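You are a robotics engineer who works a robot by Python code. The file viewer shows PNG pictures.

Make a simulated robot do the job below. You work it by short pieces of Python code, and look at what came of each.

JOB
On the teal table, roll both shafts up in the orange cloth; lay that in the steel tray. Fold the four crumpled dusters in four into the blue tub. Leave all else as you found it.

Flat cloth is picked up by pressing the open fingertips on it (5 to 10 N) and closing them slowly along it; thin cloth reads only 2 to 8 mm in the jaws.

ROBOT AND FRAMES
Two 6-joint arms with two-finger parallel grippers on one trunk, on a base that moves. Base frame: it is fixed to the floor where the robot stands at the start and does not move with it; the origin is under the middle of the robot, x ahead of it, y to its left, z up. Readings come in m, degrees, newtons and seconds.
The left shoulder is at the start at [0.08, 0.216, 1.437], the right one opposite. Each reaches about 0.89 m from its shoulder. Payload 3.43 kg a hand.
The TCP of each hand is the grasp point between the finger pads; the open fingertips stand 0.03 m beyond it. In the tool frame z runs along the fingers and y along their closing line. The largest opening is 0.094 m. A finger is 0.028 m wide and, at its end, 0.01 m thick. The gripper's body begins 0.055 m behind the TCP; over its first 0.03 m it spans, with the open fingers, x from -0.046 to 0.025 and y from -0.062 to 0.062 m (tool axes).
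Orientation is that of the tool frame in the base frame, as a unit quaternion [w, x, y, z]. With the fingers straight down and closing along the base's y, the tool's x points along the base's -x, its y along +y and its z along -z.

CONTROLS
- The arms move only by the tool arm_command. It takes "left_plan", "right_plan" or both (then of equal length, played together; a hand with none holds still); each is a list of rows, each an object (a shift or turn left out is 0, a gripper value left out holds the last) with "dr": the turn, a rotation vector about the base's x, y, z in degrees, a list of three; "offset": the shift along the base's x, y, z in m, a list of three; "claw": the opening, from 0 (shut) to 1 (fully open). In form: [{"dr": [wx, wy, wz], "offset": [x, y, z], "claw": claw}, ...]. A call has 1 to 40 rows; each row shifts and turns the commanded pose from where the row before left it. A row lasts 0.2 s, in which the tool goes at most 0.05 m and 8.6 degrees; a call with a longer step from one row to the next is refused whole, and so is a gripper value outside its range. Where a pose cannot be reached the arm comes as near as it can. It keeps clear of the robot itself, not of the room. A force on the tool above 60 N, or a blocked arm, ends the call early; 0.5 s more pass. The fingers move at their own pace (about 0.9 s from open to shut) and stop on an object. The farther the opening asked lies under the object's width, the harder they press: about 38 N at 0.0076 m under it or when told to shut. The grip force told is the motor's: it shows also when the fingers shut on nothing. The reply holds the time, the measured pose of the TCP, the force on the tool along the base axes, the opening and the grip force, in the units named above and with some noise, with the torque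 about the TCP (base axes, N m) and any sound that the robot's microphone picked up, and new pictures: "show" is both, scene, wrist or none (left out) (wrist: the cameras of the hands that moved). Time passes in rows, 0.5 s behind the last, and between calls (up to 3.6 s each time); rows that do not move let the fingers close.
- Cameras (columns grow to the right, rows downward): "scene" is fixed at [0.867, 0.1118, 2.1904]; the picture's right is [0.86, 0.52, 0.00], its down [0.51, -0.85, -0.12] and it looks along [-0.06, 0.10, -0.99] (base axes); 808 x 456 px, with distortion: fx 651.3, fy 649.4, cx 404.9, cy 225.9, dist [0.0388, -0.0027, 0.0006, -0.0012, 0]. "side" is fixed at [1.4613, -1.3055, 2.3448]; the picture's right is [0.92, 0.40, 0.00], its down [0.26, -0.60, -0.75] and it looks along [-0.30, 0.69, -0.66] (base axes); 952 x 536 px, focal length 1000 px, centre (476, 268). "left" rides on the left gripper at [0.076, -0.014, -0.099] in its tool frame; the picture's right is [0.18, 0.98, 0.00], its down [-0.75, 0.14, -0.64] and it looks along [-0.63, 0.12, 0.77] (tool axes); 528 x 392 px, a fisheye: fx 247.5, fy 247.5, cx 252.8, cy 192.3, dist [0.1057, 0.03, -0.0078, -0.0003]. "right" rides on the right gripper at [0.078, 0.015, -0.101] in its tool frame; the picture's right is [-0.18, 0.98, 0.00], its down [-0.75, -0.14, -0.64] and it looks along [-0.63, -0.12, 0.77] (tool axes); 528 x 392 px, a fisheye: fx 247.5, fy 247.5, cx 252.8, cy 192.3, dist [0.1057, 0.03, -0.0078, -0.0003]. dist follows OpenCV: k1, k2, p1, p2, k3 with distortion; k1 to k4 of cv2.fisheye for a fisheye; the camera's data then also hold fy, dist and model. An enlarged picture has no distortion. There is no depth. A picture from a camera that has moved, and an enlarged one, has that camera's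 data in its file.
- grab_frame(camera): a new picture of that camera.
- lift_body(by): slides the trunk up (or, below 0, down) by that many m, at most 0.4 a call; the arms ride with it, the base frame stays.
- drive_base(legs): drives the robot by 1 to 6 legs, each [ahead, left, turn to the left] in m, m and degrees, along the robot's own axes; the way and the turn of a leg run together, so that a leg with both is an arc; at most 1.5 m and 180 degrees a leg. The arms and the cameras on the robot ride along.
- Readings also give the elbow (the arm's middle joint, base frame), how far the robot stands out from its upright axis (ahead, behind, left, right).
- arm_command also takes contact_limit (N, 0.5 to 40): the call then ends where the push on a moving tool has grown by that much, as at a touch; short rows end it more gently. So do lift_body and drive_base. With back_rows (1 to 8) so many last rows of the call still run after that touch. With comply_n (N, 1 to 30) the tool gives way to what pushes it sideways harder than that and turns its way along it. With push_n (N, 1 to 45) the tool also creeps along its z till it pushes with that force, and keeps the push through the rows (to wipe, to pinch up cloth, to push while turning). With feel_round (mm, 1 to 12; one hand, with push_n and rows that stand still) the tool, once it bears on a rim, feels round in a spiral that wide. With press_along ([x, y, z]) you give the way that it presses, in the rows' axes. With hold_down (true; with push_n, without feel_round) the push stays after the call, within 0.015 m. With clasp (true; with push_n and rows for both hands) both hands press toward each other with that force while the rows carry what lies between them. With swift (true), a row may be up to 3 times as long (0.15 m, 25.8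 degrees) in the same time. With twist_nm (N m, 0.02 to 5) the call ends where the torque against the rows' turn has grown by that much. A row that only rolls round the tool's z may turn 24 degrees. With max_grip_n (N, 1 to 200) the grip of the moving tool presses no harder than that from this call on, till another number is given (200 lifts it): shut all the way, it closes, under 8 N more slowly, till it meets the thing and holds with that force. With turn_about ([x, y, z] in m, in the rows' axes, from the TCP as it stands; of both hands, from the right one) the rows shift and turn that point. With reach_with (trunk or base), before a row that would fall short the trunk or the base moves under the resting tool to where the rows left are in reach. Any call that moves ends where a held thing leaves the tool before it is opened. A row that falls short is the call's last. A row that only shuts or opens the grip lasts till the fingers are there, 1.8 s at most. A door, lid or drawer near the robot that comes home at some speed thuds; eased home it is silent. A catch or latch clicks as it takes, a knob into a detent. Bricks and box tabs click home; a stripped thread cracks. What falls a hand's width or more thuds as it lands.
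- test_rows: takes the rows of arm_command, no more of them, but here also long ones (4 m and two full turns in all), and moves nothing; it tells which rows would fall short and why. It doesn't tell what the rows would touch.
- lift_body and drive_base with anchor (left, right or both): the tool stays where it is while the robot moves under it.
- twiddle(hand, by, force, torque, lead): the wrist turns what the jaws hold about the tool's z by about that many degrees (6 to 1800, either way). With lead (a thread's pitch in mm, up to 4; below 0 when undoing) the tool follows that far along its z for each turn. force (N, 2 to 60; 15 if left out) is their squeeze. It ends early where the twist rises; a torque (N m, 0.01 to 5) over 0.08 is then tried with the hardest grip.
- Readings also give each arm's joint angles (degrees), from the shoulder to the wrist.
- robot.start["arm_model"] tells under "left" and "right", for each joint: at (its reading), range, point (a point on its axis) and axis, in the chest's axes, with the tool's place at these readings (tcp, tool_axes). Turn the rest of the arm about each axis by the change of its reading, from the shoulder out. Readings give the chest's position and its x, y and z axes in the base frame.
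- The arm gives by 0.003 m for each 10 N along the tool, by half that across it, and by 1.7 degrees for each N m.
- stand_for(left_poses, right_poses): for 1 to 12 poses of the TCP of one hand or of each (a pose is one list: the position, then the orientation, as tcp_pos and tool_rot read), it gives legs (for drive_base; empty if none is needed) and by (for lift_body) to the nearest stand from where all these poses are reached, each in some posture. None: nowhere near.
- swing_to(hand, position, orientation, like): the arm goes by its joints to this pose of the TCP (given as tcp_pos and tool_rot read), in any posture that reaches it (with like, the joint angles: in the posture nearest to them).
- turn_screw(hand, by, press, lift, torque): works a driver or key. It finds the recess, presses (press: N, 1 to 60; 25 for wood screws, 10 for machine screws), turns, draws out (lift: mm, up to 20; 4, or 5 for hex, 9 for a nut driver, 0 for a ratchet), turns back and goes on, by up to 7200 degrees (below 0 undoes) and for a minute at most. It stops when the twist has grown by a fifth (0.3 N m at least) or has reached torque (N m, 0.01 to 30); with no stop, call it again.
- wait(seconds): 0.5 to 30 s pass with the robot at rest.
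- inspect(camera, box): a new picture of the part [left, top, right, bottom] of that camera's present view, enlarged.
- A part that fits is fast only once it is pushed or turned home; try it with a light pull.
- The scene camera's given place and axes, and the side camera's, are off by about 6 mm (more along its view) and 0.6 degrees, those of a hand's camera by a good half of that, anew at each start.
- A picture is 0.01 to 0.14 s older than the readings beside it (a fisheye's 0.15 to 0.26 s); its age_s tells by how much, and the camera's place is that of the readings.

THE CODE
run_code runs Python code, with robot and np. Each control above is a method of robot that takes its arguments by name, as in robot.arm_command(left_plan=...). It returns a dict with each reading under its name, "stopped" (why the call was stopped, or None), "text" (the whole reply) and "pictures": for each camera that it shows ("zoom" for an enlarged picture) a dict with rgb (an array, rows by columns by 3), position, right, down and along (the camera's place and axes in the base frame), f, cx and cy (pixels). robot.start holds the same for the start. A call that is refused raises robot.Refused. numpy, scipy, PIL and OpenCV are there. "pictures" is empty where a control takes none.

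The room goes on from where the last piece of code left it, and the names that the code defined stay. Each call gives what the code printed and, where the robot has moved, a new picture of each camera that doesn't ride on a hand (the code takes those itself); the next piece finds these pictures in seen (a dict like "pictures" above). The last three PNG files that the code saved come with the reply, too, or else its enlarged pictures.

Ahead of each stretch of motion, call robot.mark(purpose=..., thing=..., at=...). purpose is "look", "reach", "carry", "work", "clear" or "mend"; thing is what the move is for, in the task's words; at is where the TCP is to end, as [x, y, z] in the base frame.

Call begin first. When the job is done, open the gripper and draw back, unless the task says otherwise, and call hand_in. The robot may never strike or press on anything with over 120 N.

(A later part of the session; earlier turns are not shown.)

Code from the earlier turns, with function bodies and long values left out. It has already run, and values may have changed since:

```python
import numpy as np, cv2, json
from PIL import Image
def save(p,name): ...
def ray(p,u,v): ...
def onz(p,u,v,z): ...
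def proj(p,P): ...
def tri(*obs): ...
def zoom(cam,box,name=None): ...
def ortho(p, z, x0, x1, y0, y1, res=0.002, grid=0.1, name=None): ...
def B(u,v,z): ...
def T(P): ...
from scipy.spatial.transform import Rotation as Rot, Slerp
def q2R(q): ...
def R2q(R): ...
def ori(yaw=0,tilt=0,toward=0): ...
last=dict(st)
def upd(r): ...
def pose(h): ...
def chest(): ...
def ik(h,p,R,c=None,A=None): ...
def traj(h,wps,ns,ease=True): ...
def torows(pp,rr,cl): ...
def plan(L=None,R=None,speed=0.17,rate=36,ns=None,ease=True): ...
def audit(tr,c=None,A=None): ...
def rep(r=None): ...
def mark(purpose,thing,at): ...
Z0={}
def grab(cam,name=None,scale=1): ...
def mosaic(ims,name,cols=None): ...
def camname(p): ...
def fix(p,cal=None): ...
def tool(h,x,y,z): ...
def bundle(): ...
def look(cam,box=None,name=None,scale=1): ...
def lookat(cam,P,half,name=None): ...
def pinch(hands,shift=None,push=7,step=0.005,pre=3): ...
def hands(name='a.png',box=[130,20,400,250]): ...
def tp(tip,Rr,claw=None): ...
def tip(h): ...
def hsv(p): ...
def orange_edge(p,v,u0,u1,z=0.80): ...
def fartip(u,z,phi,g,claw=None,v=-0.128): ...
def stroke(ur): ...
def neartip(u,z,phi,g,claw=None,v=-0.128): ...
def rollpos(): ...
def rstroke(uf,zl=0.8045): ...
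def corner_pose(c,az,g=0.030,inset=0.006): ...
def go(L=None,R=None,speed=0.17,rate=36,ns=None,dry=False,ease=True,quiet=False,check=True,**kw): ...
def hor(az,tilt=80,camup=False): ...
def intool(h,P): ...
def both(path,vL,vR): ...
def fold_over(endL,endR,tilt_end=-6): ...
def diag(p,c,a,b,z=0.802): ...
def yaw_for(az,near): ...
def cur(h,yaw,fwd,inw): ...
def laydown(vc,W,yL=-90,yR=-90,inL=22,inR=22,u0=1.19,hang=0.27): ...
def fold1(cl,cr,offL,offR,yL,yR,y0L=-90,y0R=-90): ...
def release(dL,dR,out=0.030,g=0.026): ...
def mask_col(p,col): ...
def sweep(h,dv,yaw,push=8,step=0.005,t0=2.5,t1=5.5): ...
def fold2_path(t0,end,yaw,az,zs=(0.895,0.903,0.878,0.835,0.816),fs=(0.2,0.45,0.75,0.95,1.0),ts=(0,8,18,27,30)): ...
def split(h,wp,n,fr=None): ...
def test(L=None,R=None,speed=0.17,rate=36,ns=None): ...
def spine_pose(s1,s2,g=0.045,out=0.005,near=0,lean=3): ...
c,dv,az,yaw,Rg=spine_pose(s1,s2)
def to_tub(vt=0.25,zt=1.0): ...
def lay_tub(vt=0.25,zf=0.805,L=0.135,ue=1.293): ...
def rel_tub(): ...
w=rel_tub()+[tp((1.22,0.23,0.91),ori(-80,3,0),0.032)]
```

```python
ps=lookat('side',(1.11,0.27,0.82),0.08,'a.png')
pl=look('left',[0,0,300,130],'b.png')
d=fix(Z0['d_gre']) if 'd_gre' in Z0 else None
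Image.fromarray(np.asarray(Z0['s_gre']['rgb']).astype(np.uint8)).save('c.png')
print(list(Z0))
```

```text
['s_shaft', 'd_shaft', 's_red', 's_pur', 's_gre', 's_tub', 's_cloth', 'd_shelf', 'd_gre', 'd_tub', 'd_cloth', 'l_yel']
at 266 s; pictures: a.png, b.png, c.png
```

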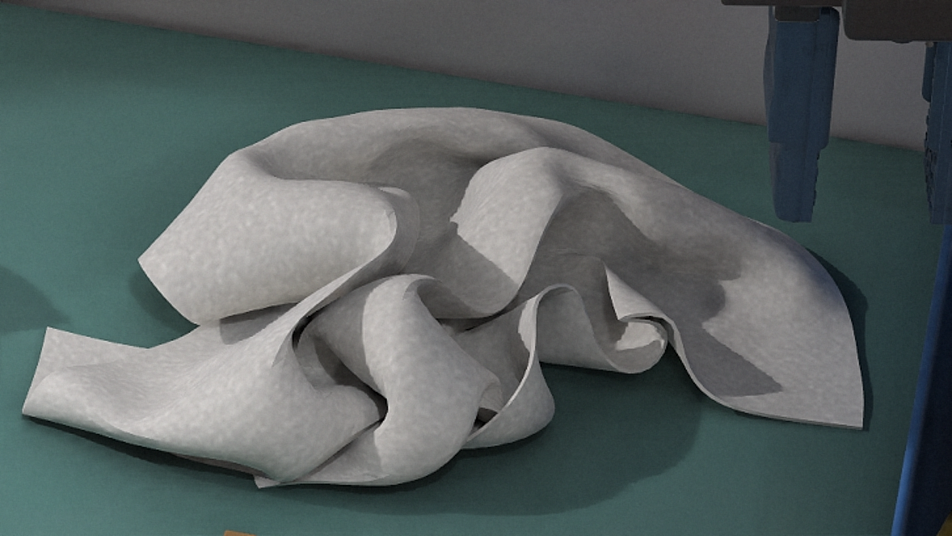

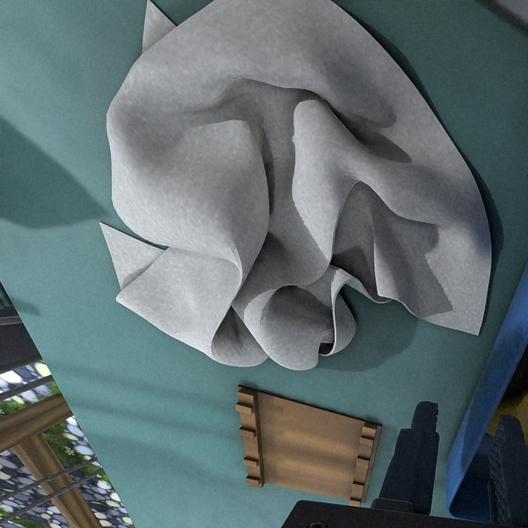

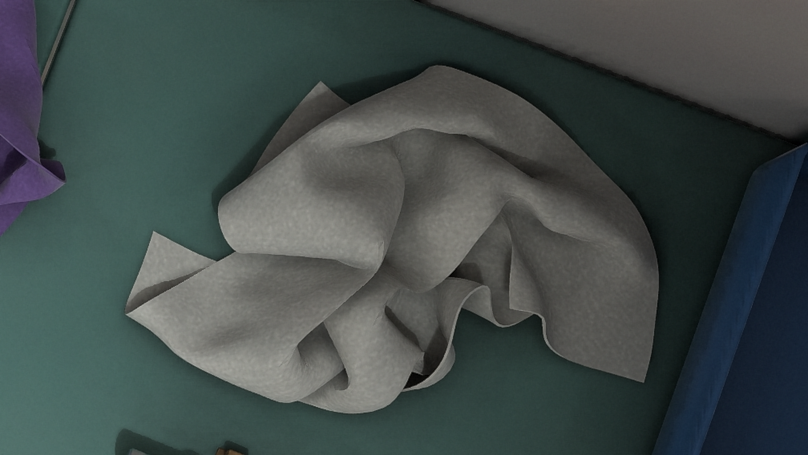

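```python
sg=dict(Z0['s_gre']); sg['cam']='scene'; sg=fix(sg)
print('g1',tri((sg,644,381),(ps,863,428),(pl,479,335)))
print('g2',tri((sg,154,232),(ps,48,327),(pl,100,222)))
print('g2b',tri((sg,126,314),(ps,23,412),(pl,117,300)))
print('e1',tri((sg,566,361),(ps,748,413)), 'e2',tri((sg,659,290),(pl,491,255)))
print('tub',onz(sg,654,455,0.802),onz(sg,755,172,0.802))
print(diag(sg,(644,381),(566,361),(656,310)))
```

```text
g1 (array([1.2278, 0.2555, 0.7984]), np.float64(0.0006376248476443548))
g2 (array([0.988 , 0.2367, 0.8009]), np.float64(0.0011747155418537544))
g2b (array([0.9884, 0.194 , 0.8056]), np.float64(0.0015665996707571563))
e1 (array([1.1926, 0.2523, 0.7981]), np.float64(0.002213053248189333)) e2 (array([1.2196, 0.3026, 0.7901]), np.float64(0.0026625368616823367))
tub [1.2427 0.2241 0.802 ] [1.2428 0.3689 0.802 ]
(array([1.2268, 0.2554, 0.802 ]), array([-0.8024,  0.5968,  0.    ]), np.float64(143.35770635456703))
at 266 s; pictures: none, as the robot has not moved
```

```python
g1=np.array([1.2272,0.2555,0.80]); azg=139
cxy,dv=corner_pose(g1,azg,g=0.032,inset=0.012); yg=yaw_for(azg,-90); Rg=ori(yg); print(cxy,yg)
w=[tp((cxy[0]-0.004,cxy[1]-0.006,0.875),ori(yg+6),0.032),tp((cxy[0],cxy[1],0.84),Rg),tp((cxy[0],cxy[1],0.810),Rg)]
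mark('reach','grey duster',w[-1][0])
go(L=w,speed=[0.12,0.1,0.07])
ps=lookat('side',(1.21,0.27,0.82),0.05,'a.png')
pl=look('left',[130,60,400,260],'b.png')
```

```text
[1.2061 0.2739 0.    ] -131.0
left [1.2064 0.2741 0.8396] z [ 0.  0. -1.] F [-0.6 -1.1  0.1] gap 0.0317 grip 0.0
right [ 1.1206 -0.3797  0.9696] z [ 0.17  0.   -0.99] F [-0.3  1.1  2. ] gap 0.0299 grip 0.1
  > left joints allow a turn about the tool's z of: [30.0, -310.0]
at 268 s; pictures: scene, side, a.png, b.png
```

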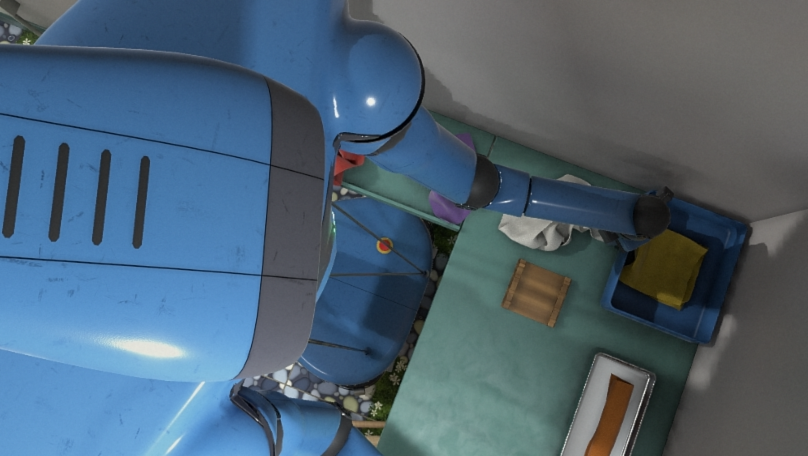

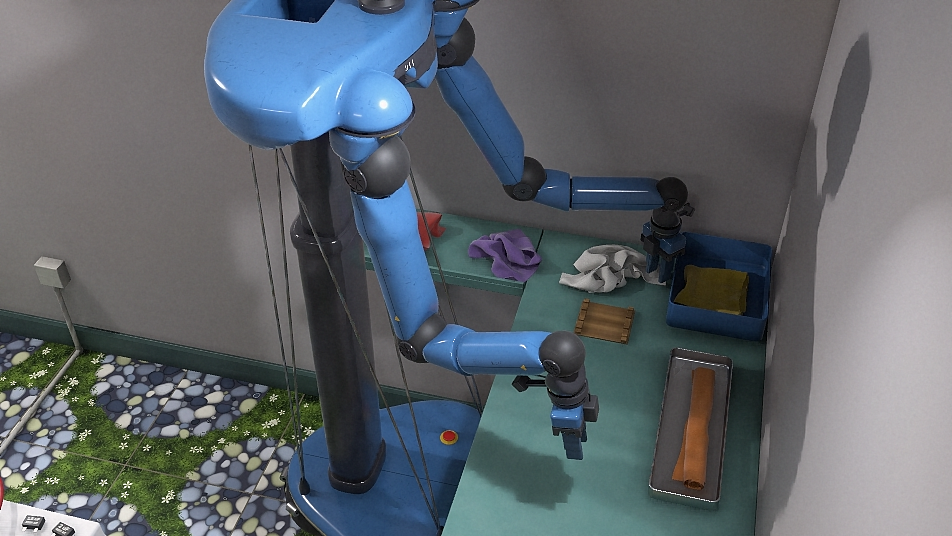

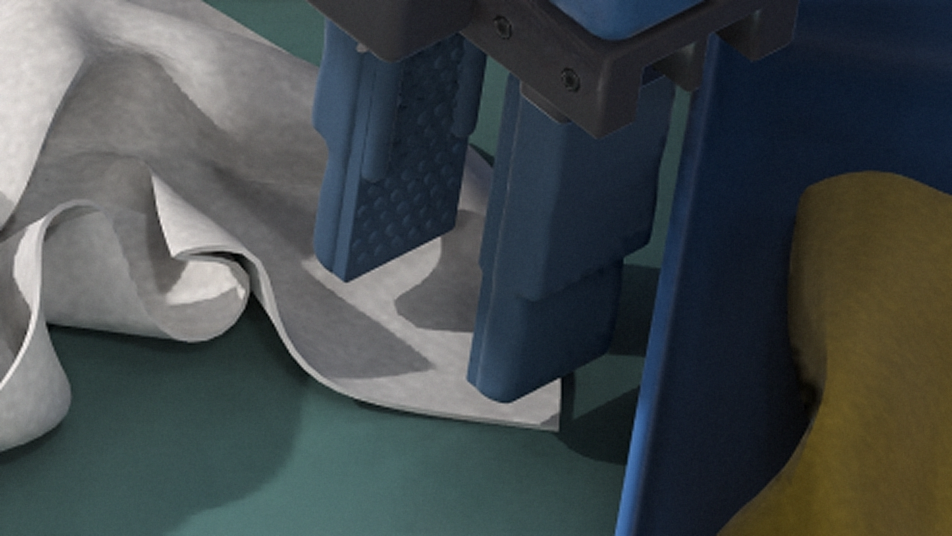

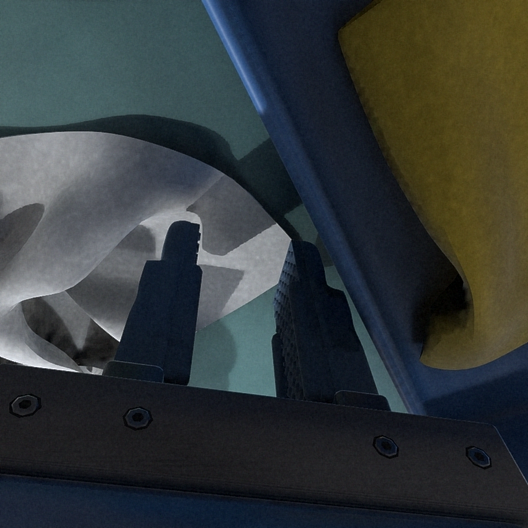

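```python
mark('reach','grey duster',tp((cxy[0],cxy[1],0.801),Rg)[0])
pinch(['left'],push=8,pre=4)
ps=lookat('side',(1.21,0.27,0.82),0.05,'a.png')
pl=look('left',[130,60,400,260],'b.png')
```

```text
left [1.2068 0.2738 0.8316] z [ 0.01 -0.   -1.  ] F [ 0.5 -0.6  7.7] gap 0.0 grip 3.7
right [ 1.12   -0.3801  0.9698] z [ 0.17  0.   -0.99] F [-0.3  1.2  2.2] gap 0.0299 grip 0.1
  > left joints allow a turn about the tool's z of: [30.0, -310.0]
at 276 s; pictures: scene, side, a.png, b.png
```

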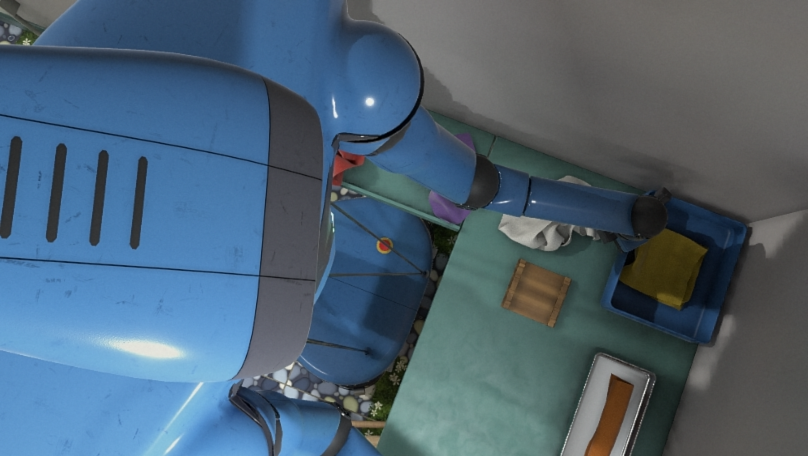

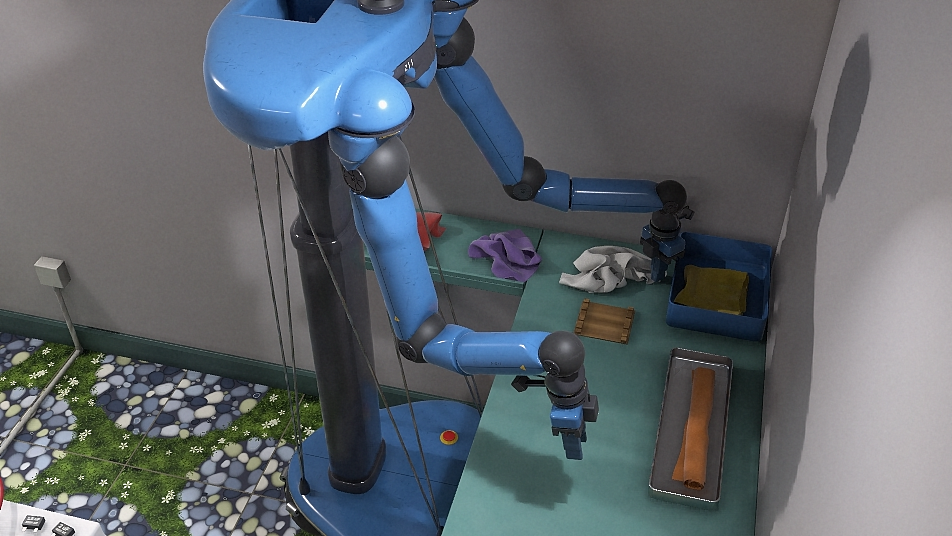

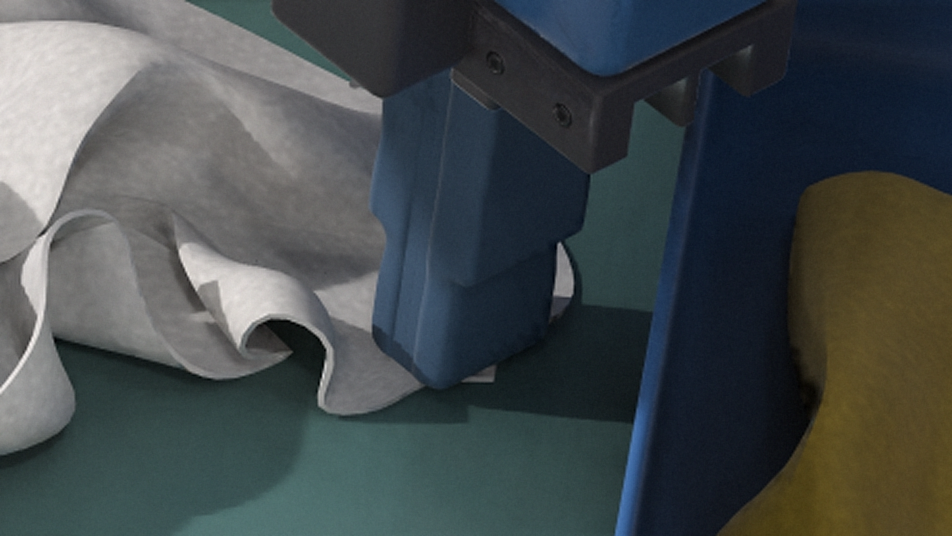

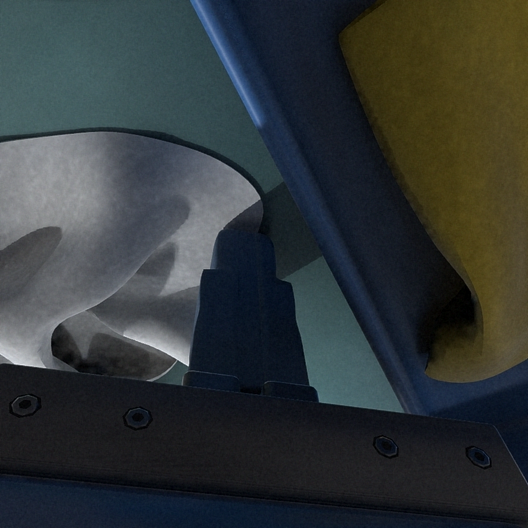

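```python
g1=onz(ps,494,382,0.80); print(g1)
azg=139; dv=np.array([np.cos(np.radians(azg)),np.sin(np.radians(azg)),0]); g=0.046
cxy=g1+dv*(g/2+0.004)
w=[tp((1.2066,0.274,0.815),Rg,None),tp((cxy[0],cxy[1],0.822),Rg,g)]
mark('mend','grey duster',w[-1][0])
go(L=w,ns=[1,4])
ps=lookat('side',(1.20,0.275,0.82),0.05,'a.png')
pl=look('left',[130,60,400,260],'b.png')
```

```text
[1.2149 0.263  0.8   ]
left [1.1936 0.281  0.8476] z [-0.01 -0.   -1.  ] F [ 0.5 -2.   0.3] gap 0.0462 grip 0.1
right [ 1.1205 -0.3798  0.9698] z [ 0.17  0.   -0.99] F [-0.9  0.1  1.9] gap 0.0299 grip 0.1
  > left joints allow a turn about the tool's z of: [30.0, -310.0]
at 278 s; pictures: scene, side, a.png, b.png
```

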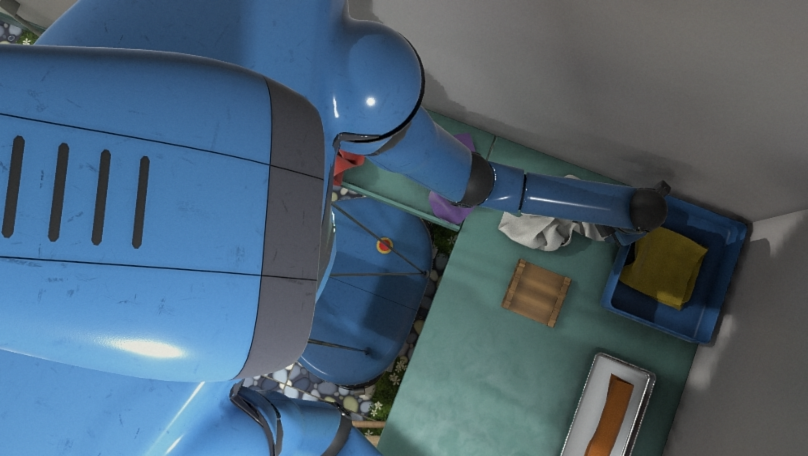

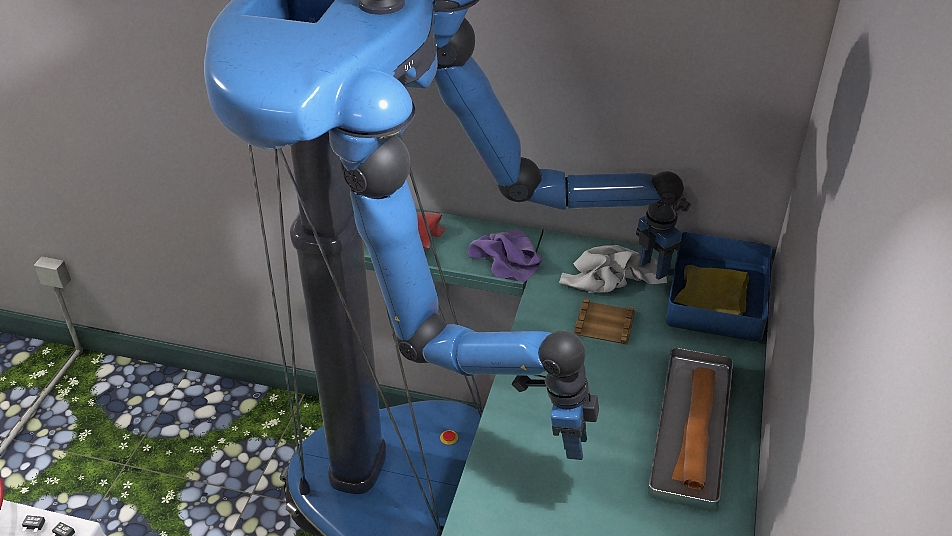

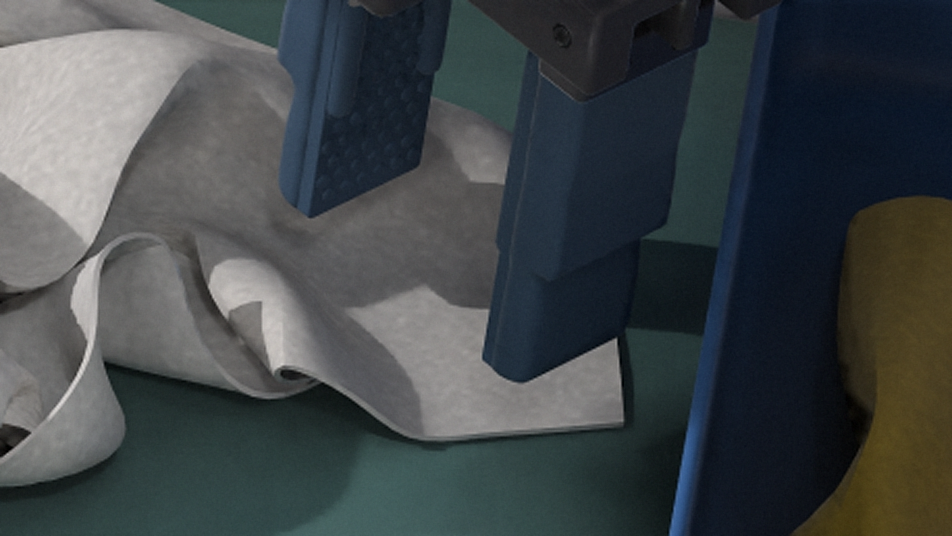

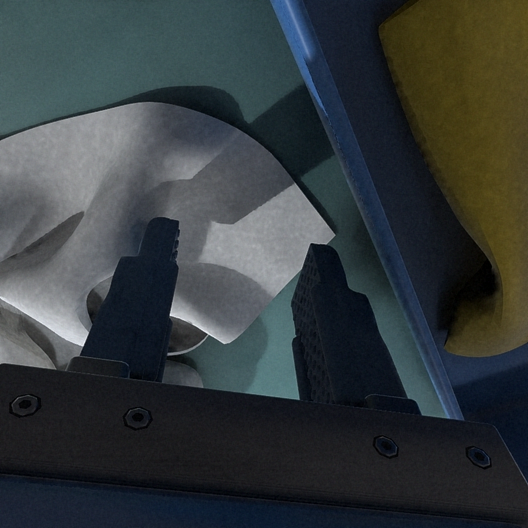

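```python
g1,e=tri((ps,623,424),(pl,335,237)); print(g1,e)
a_,e=tri((ps,420,438),(pl,226,344)); print(a_,e)
b_=onz(pl,268,150,0.803); print(b_)
print(diag(pl,(335,237),(226,344),(268,150)))
```

```text
[1.2289 0.2639 0.7984] 0.0007974767765526166
[1.1807 0.2449 0.8101] 0.014160312444761389
[1.2209 0.3087 0.803 ]
(array([1.2283, 0.2659, 0.802 ]), array([-0.8751,  0.484 ,  0.    ]), np.float64(151.05281573096792))
at 278 s; pictures: none, as the robot has not moved
```

```python
g1=np.array([1.2286,0.2645,0.8]); azg=146
cxy,dv=corner_pose(g1,azg,g=0.046,inset=0.011); yg=yaw_for(azg,-130); Rg=ori(yg); print(cxy,yg)
w=[tp((cxy[0],cxy[1],0.815),Rg),tp((cxy[0],cxy[1],0.806),Rg)]
mark('mend','grey duster',w[-1][0])
go(L=w,ns=[2,1],quiet=True)
pinch(['left'],push=8,pre=3)
ps=lookat('side',(1.20,0.275,0.82),0.05,'a.png')
pl=look('left',[130,60,400,260],'b.png')
```

```text
[1.2004 0.2835 0.    ] -124.0
left [1.2017 0.2831 0.8315] z [ 0.    0.01 -1.  ] F [-0.2 -1.5  7.8] gap 0.0022 grip 23.8
right [ 1.1201 -0.3799  0.9698] z [ 0.17  0.   -0.99] F [-1.3  0.8  1.2] gap 0.0299 grip 0.1
  > left joints allow a turn about the tool's z of: [30.0, -300.0]
at 282 s; pictures: scene, side, a.png, b.png
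```

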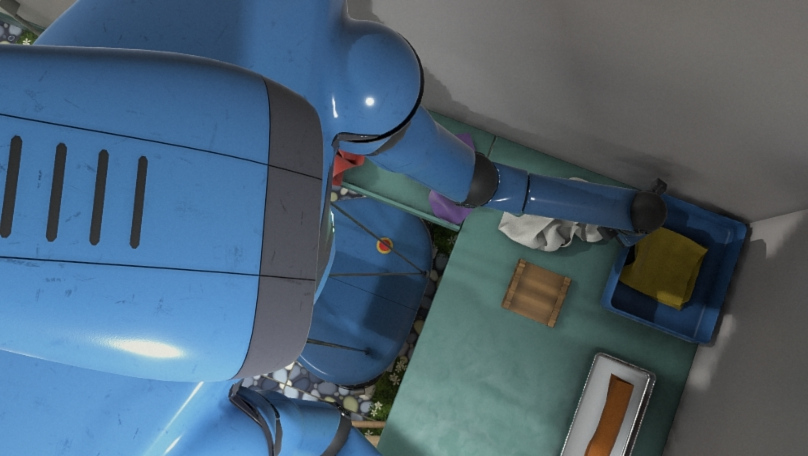

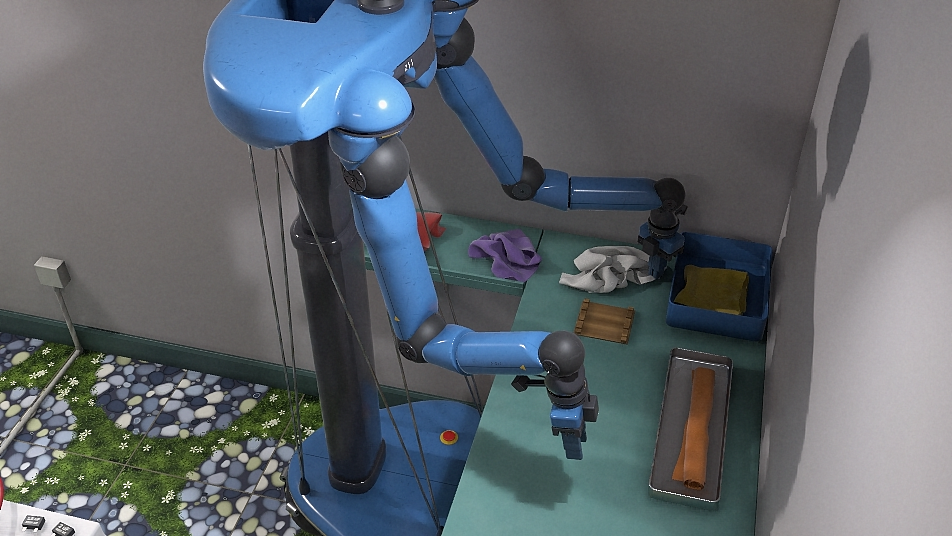

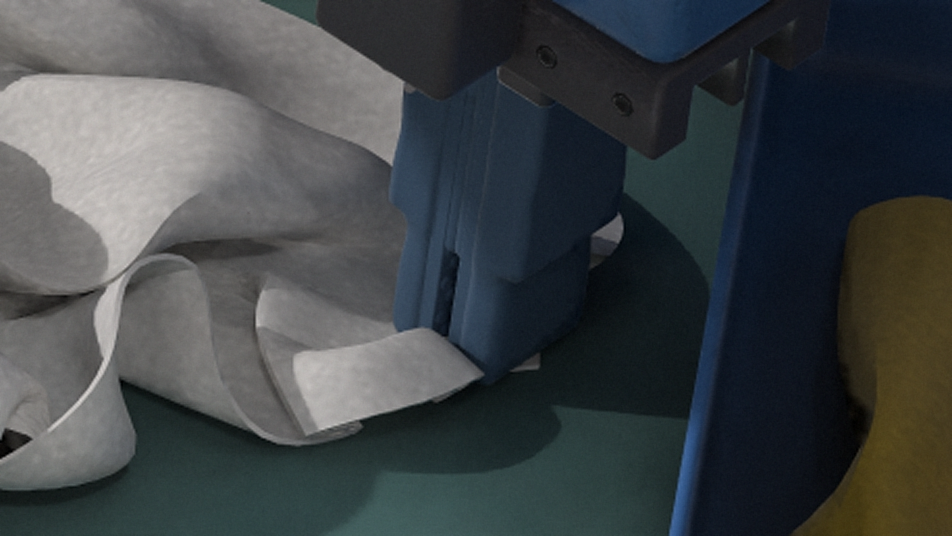

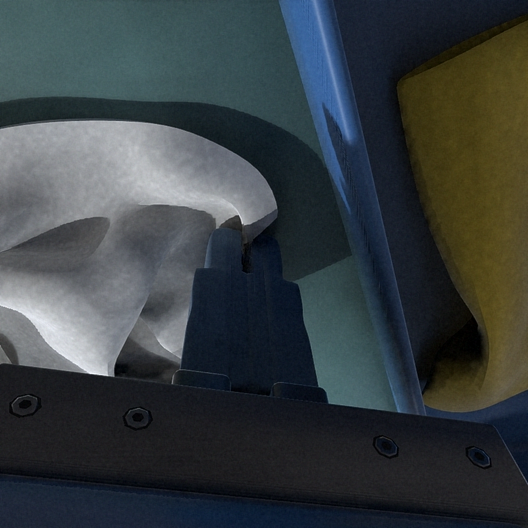

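```python
CAM={'left':np.array([0.076,-0.014,-0.099]),'right':np.array([0.078,0.015,-0.101])}
def test(L=None,R=None,speed=0.17,rate=36,ns=None):
    tr,n_=plan(L,R,speed,rate,ns,True); args={h+'_plan':torows(*t)[:40] for h,t in tr.items()}
    print(n_,sum(n_),robot.test_rows(**args)['text'][:500])
    for h in tr:
        ks=[ik(h,p_,r_) for p_,r_ in zip(tr[h][0],tr[h][1])]
        cam=np.array([p_+r_.apply(CAM[h]) for p_,r_ in zip(tr[h][0],tr[h][1])])
        J=np.array([k['j'] for k in ks]); print(h,'jmin',J.min(0).round(),'jmax',J.max(0).round(),'jend',J[-1].round(),'elbow vmax %.3f zmin %.3f'%(max(k['elbow'][1] for k in ks),min(k['elbow'][2] for k in ks)),'wrist vmax %.3f'%max(k['wrist'][1] for k in ks),'cam vmax %.3f zmin %.3f'%(cam[:,1].max(),cam[:,2].min()))
Lw=[tp((1.19,0.275,0.90),ori(-124,12,0)),tp((1.18,0.255,1.04),ori(-124,42,-12)),tp((1.19,0.19,1.17),ori(-128,62,-30)),tp((1.19,0.03,1.205),ori(-136,70,-46))]
print(pose('right'),last['right_joints'] if 'right_joints' in last else [k for k in last if 'joint' in k])
Rw=split('right',tp((1.12,-0.25,0.96),hor(45,60),0.04),4)
test(Lw,Rw,0.17)
```

```text
(array([ 1.1201, -0.3799,  0.9698]), Rotation.from_matrix(array([[-0.9858, -0.0018,  0.168 ],
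                            [-0.0016,  1.    ,  0.0009],
                            [-0.168 ,  0.0006, -0.9858]]))) ['left_joint angles', 'right_joint angles', "left joints allow a turn about the tool's z of", "right joints allow a turn about the tool's z of"]
[3 5 4 5] 17 every row is in reach
left jmin [   1.    1.   70.   -0.  -99. -136.] jmax [  22.   20.  138.   45.  -85. -115.] jend [   1.    9.  136.   44.  -85. -115.] elbow vmax 0.217 zmin 1.036 wrist vmax 0.299 cam vmax 0.353 zmin 0.931
right jmin [  21.  -11.  113.    4. -111.  -71.] jmax [ 31.   7. 121.  58. -86. -19.] jend [ 31. -11. 116.  58. -86. -71.] elbow vmax -0.229 zmin 1.033 wrist vmax -0.379 cam vmax -0.347 zmin 0.958
at 282 s; pictures: scene, side
```

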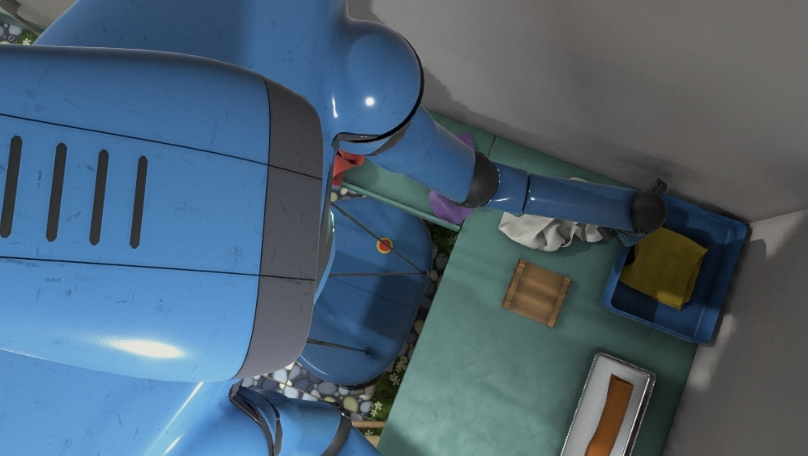

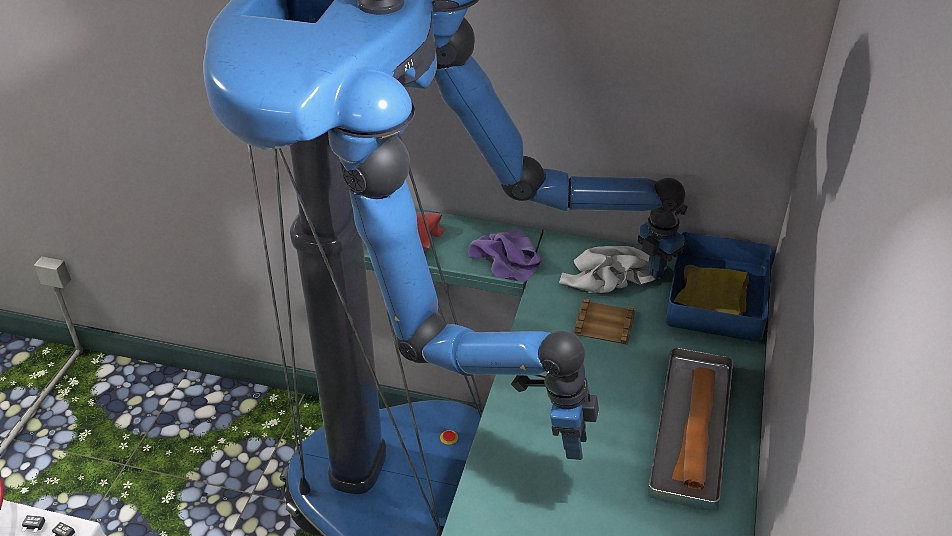

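```python
Rw=split('right',tp((1.12,-0.17,0.955),hor(52,70),0.04),4,[0.15,0.45,0.75,1])
test(Lw,Rw,0.17)
mark('work','grey duster',Lw[-1][0])
go(L=Lw,R=Rw,speed=[0.15,0.17,0.17,0.12])
ps=lookat('side',(1.19,0.03,1.02),0.22,'a.png')
pr=look('right',None,'b.png',2)
pc=lookat('scene',(1.19,0.03,0.98),0.15,'c.png')
```

```text
[3 5 4 5] 17 every row is in reach
left jmin [   1.    1.   70.   -0.  -99. -136.] jmax [  22.   20.  138.   45.  -85. -115.] jend [   1.    9.  136.   44.  -85. -115.] elbow vmax 0.217 zmin 1.036 wrist vmax 0.299 cam vmax 0.353 zmin 0.931
right jmin [  21.  -14.  110.    4. -111.  -78.] jmax [ 24.   7. 122.  68. -76. -19.] jend [ 21. -14. 110.  68. -77. -78.] elbow vmax -0.227 zmin 1.033 wrist vmax -0.343 cam vmax -0.279 zmin 0.927
left [1.1694 0.0502 1.2118] z [ 0.65 -0.68 -0.34] F [ 1.8  0.6 -0.8] gap 0.0022 grip 23.2
right [ 1.1027 -0.1926  0.9651] z [ 0.58  0.74 -0.34] F [-2.   1.8  3. ] gap 0.0398 grip 0.0
  > left joints allow a turn about the tool's z of: [50.0, -280.0]
  > right joints allow a turn about the tool's z of: [250.0, -90.0]
at 288 s; pictures: scene, side, a.png, b.png, c.png
```

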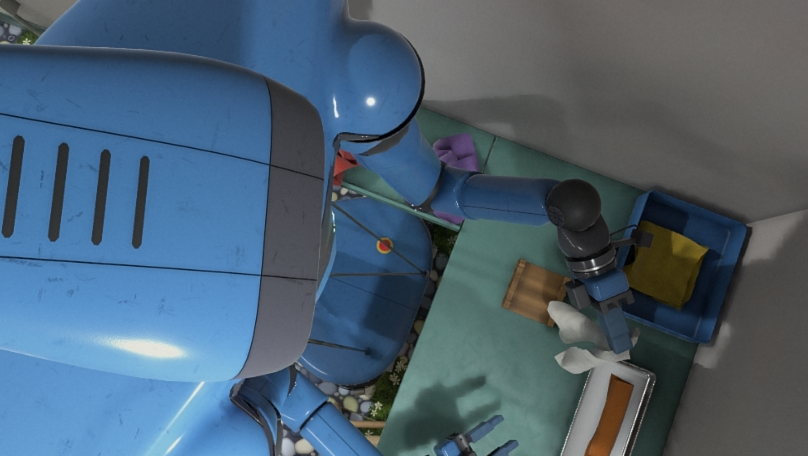

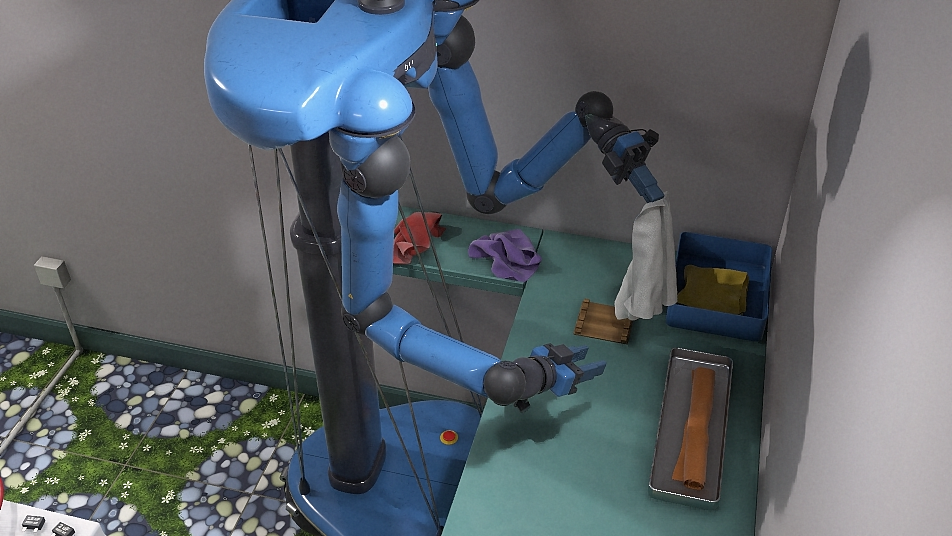

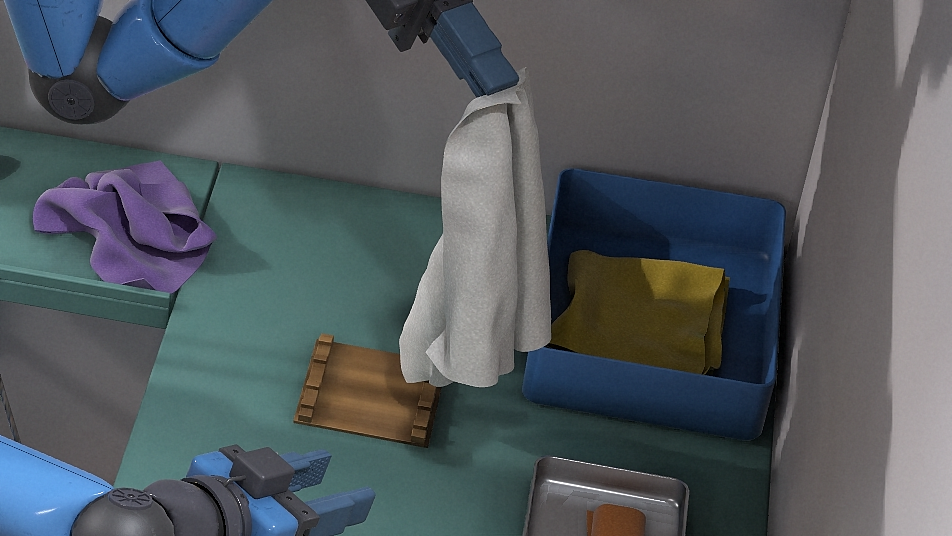

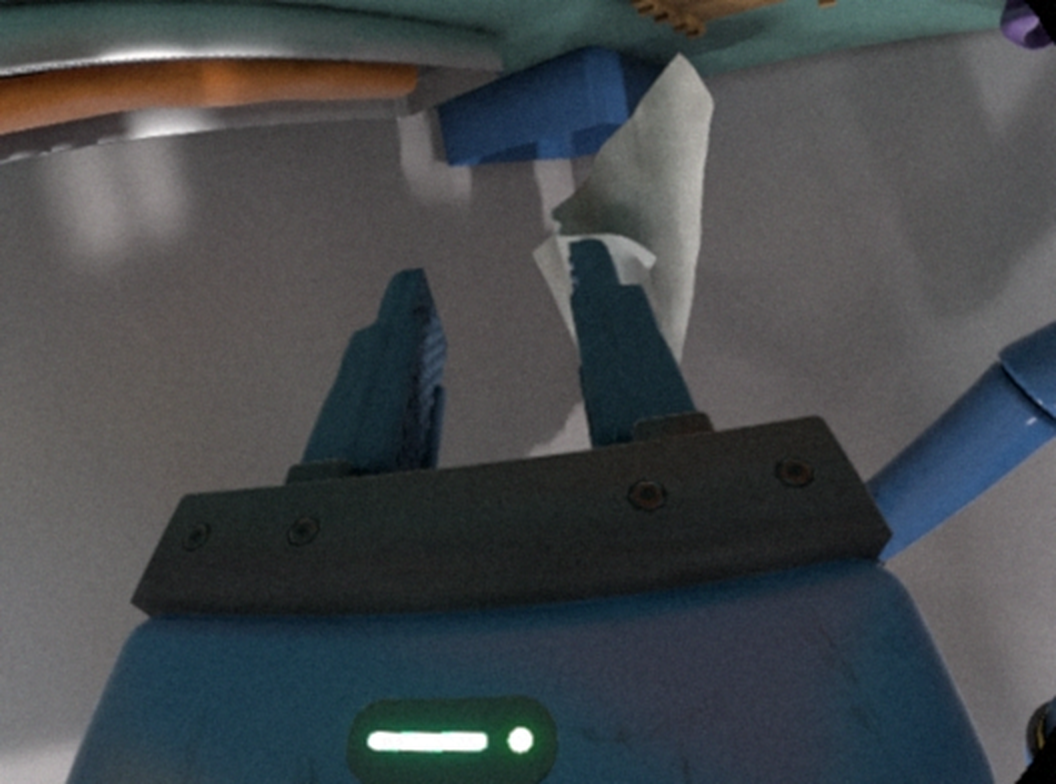

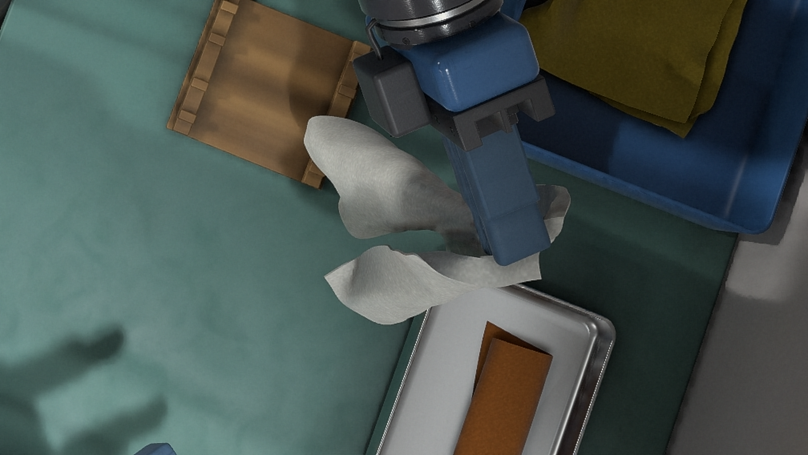

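```python
ps=lookat('side',(1.16,0.0,0.97),0.08,'a.png')
pr=look('right',[230,60,390,200],'b.png')
pc=lookat('scene',(1.16,0.0,0.97),0.07,'c.png')
```

```text
at 291 s; pictures: a.png, b.png, c.png
```

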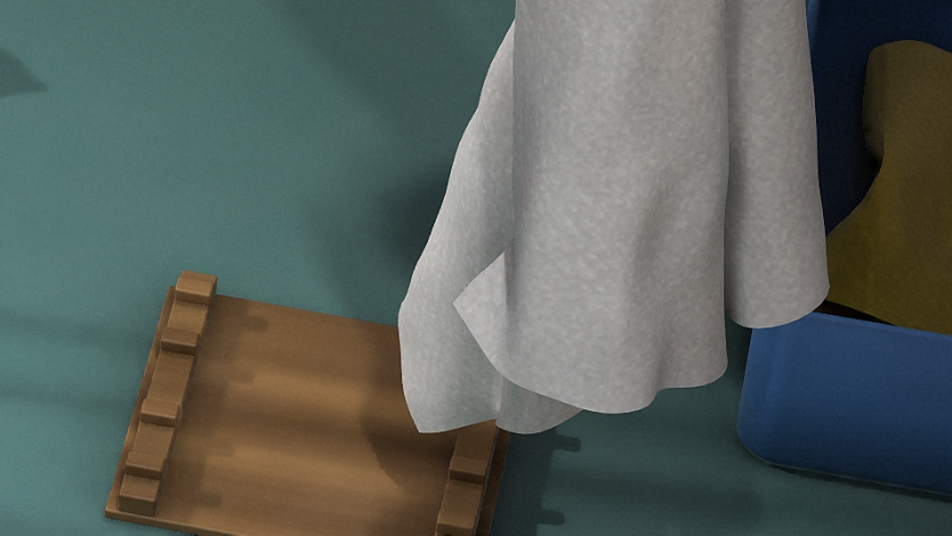

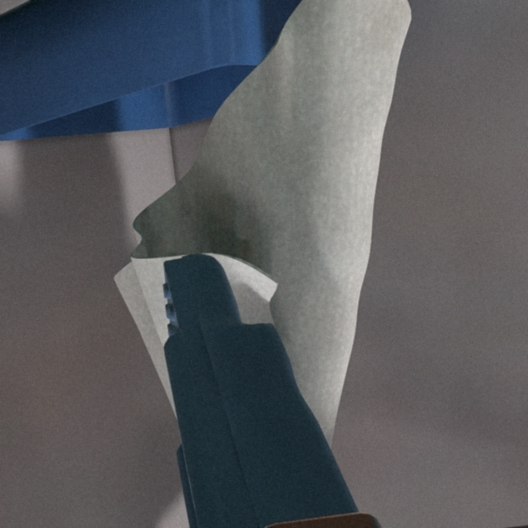

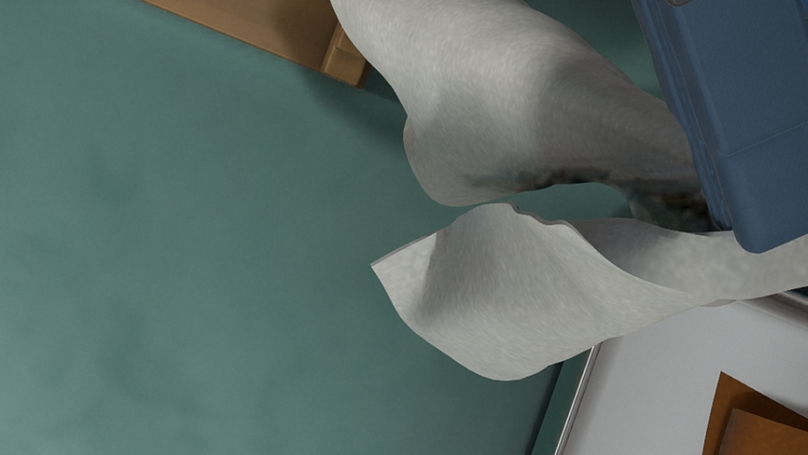

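```python
C,e=tri((ps,453,303),(pr,278,285),(pc,371,265)); print('C',C,e)
def edge3(pA,ptA,pB,poly):
    """point of picture A matched to a polyline in picture B"""
    best=None
    for (x0,y0),(x1,y1) in zip(poly[:-1],poly[1:]):
        for f in np.linspace(0,1,21):
            X,e=tri((pA,*ptA),(pB,x0+(x1-x0)*f,y0+(y1-y0)*f))
            if best is None or e<best[1]: best=(X,e)
    return best
low=[(453,303),(478,345),(505,380),(550,398),(600,412),(635,410),(660,392),(725,375)]
for q in [(400,318),(440,350),(500,380),(560,362)]: print(q,edge3(pc,q,ps,low))
up=[(453,303),(505,250),(515,200),(515,0)]
for q in [(410,243),(440,229)]: print(q,edge3(pc,q,ps,up))
print(tip('left'))
```

```text
C [ 1.1539 -0.0141  0.9696] 0.0012492934141315579
(400, 318) (array([ 1.1709, -0.0246,  0.9532]), np.float64(3.4642628626228117e-05))
(440, 350) (array([ 1.1858, -0.029 ,  0.951 ]), np.float64(0.00010400051636390136))
(500, 380) (array([ 1.205 , -0.0307,  0.9516]), np.float64(2.6444273811904603e-05))
(560, 362) (array([ 1.2193, -0.0193,  0.9529]), np.float64(5.811636940516142e-05))
(410, 243) (array([ 1.1615, -0.0033,  0.9727]), np.float64(0.0001278291983875797))
(440, 229) (array([1.1664, 0.0035, 0.9812]), np.float64(4.520771134596306e-05))
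[1.189  0.0299 1.2015]
at 291 s; pictures: none, as the robot has not moved
```

```python
Rz=lambda a: Rot.from_euler('z',a,degrees=True)
Rg=hor(10,80)*Rz(-15); zdir=Rg.as_matrix()[:,2]; ydir=Rg.as_matrix()[:,1]
tgt=C+zdir*0.028+np.array([0,-0.003,0.003]); print(tgt,ydir)
Rw=[tp((1.105,-0.085,0.97),hor(26,76)*Rz(-8),0.05),tp(tgt-zdir*0.05,Rg)]
test(None,Rw,0.15)
mark('reach','grey duster',tp(tgt,Rg)[0])
go(R=Rw,speed=[0.15,0.12])
ps=lookat('side',(1.16,0.0,0.97),0.08,'a.png')
pr=look('right',[130,20,400,250],'b.png')
pc=lookat('scene',(1.16,0.0,0.97),0.07,'c.png')
```

```text
[ 1.181  -0.0124  0.9677] [-0.212   0.9434 -0.2549]
[4 3] 7 every row is in reach
right jmin [-47. -29. 109. -71. -76. -78.] jmax [ 22. -14. 119.  68. -15.  58.] jend [-47. -17. 109. -71. -40.  58.] elbow vmax -0.223 zmin 1.037 wrist vmax -0.061 cam vmax -0.051 zmin 0.921
left [1.1696 0.0509 1.2116] z [ 0.65 -0.68 -0.34] F [2.  0.9 1.2] gap 0.0022 grip 23.0
right [ 1.1038 -0.0254  0.9822] z [ 0.97  0.17 -0.17] F [-1.4  1.1  5.1] gap 0.0499 grip 0.1
  > right joints allow a turn about the tool's z of: [110.0, -230.0]
at 294 s; pictures: scene, side, a.png, b.png, c.png
```

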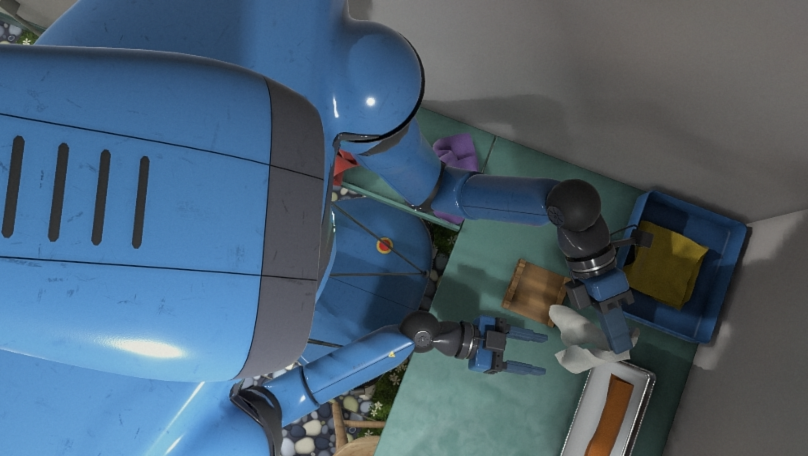

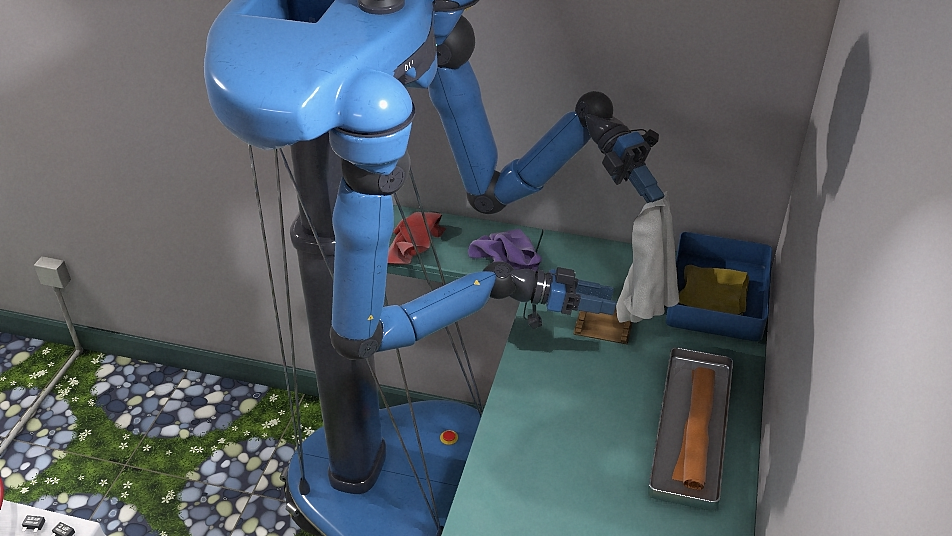

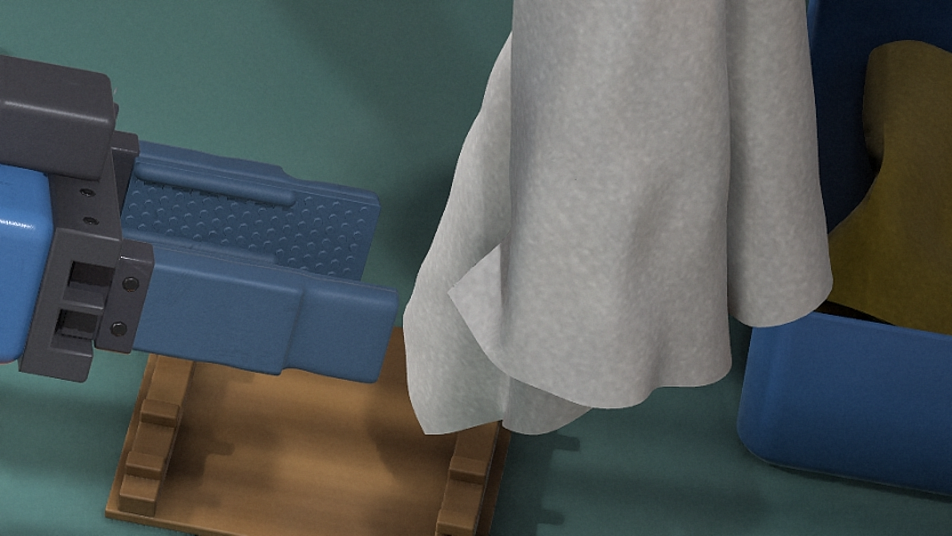

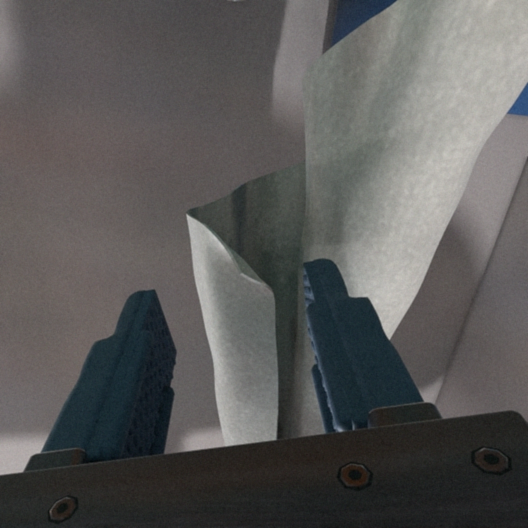

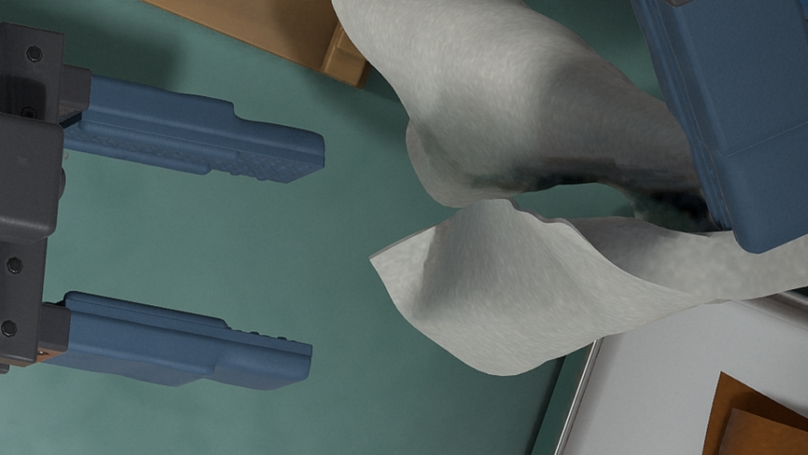

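```python
t1=tgt-ydir*0.004+np.array([0,0,0.002])
Rw=[tp(t1-zdir*0.015,Rg),tp(t1,Rg)]
go(R=Rw,speed=[0.1,0.06],quiet=True)
pr=look('right',[130,20,400,250]); pc=lookat('scene',(1.16,0.0,0.97),0.07)
mosaic([pr,pc],'a.png')
```

```text
a.png tile 808 528
at 296 s; pictures: scene, side, a.png
```

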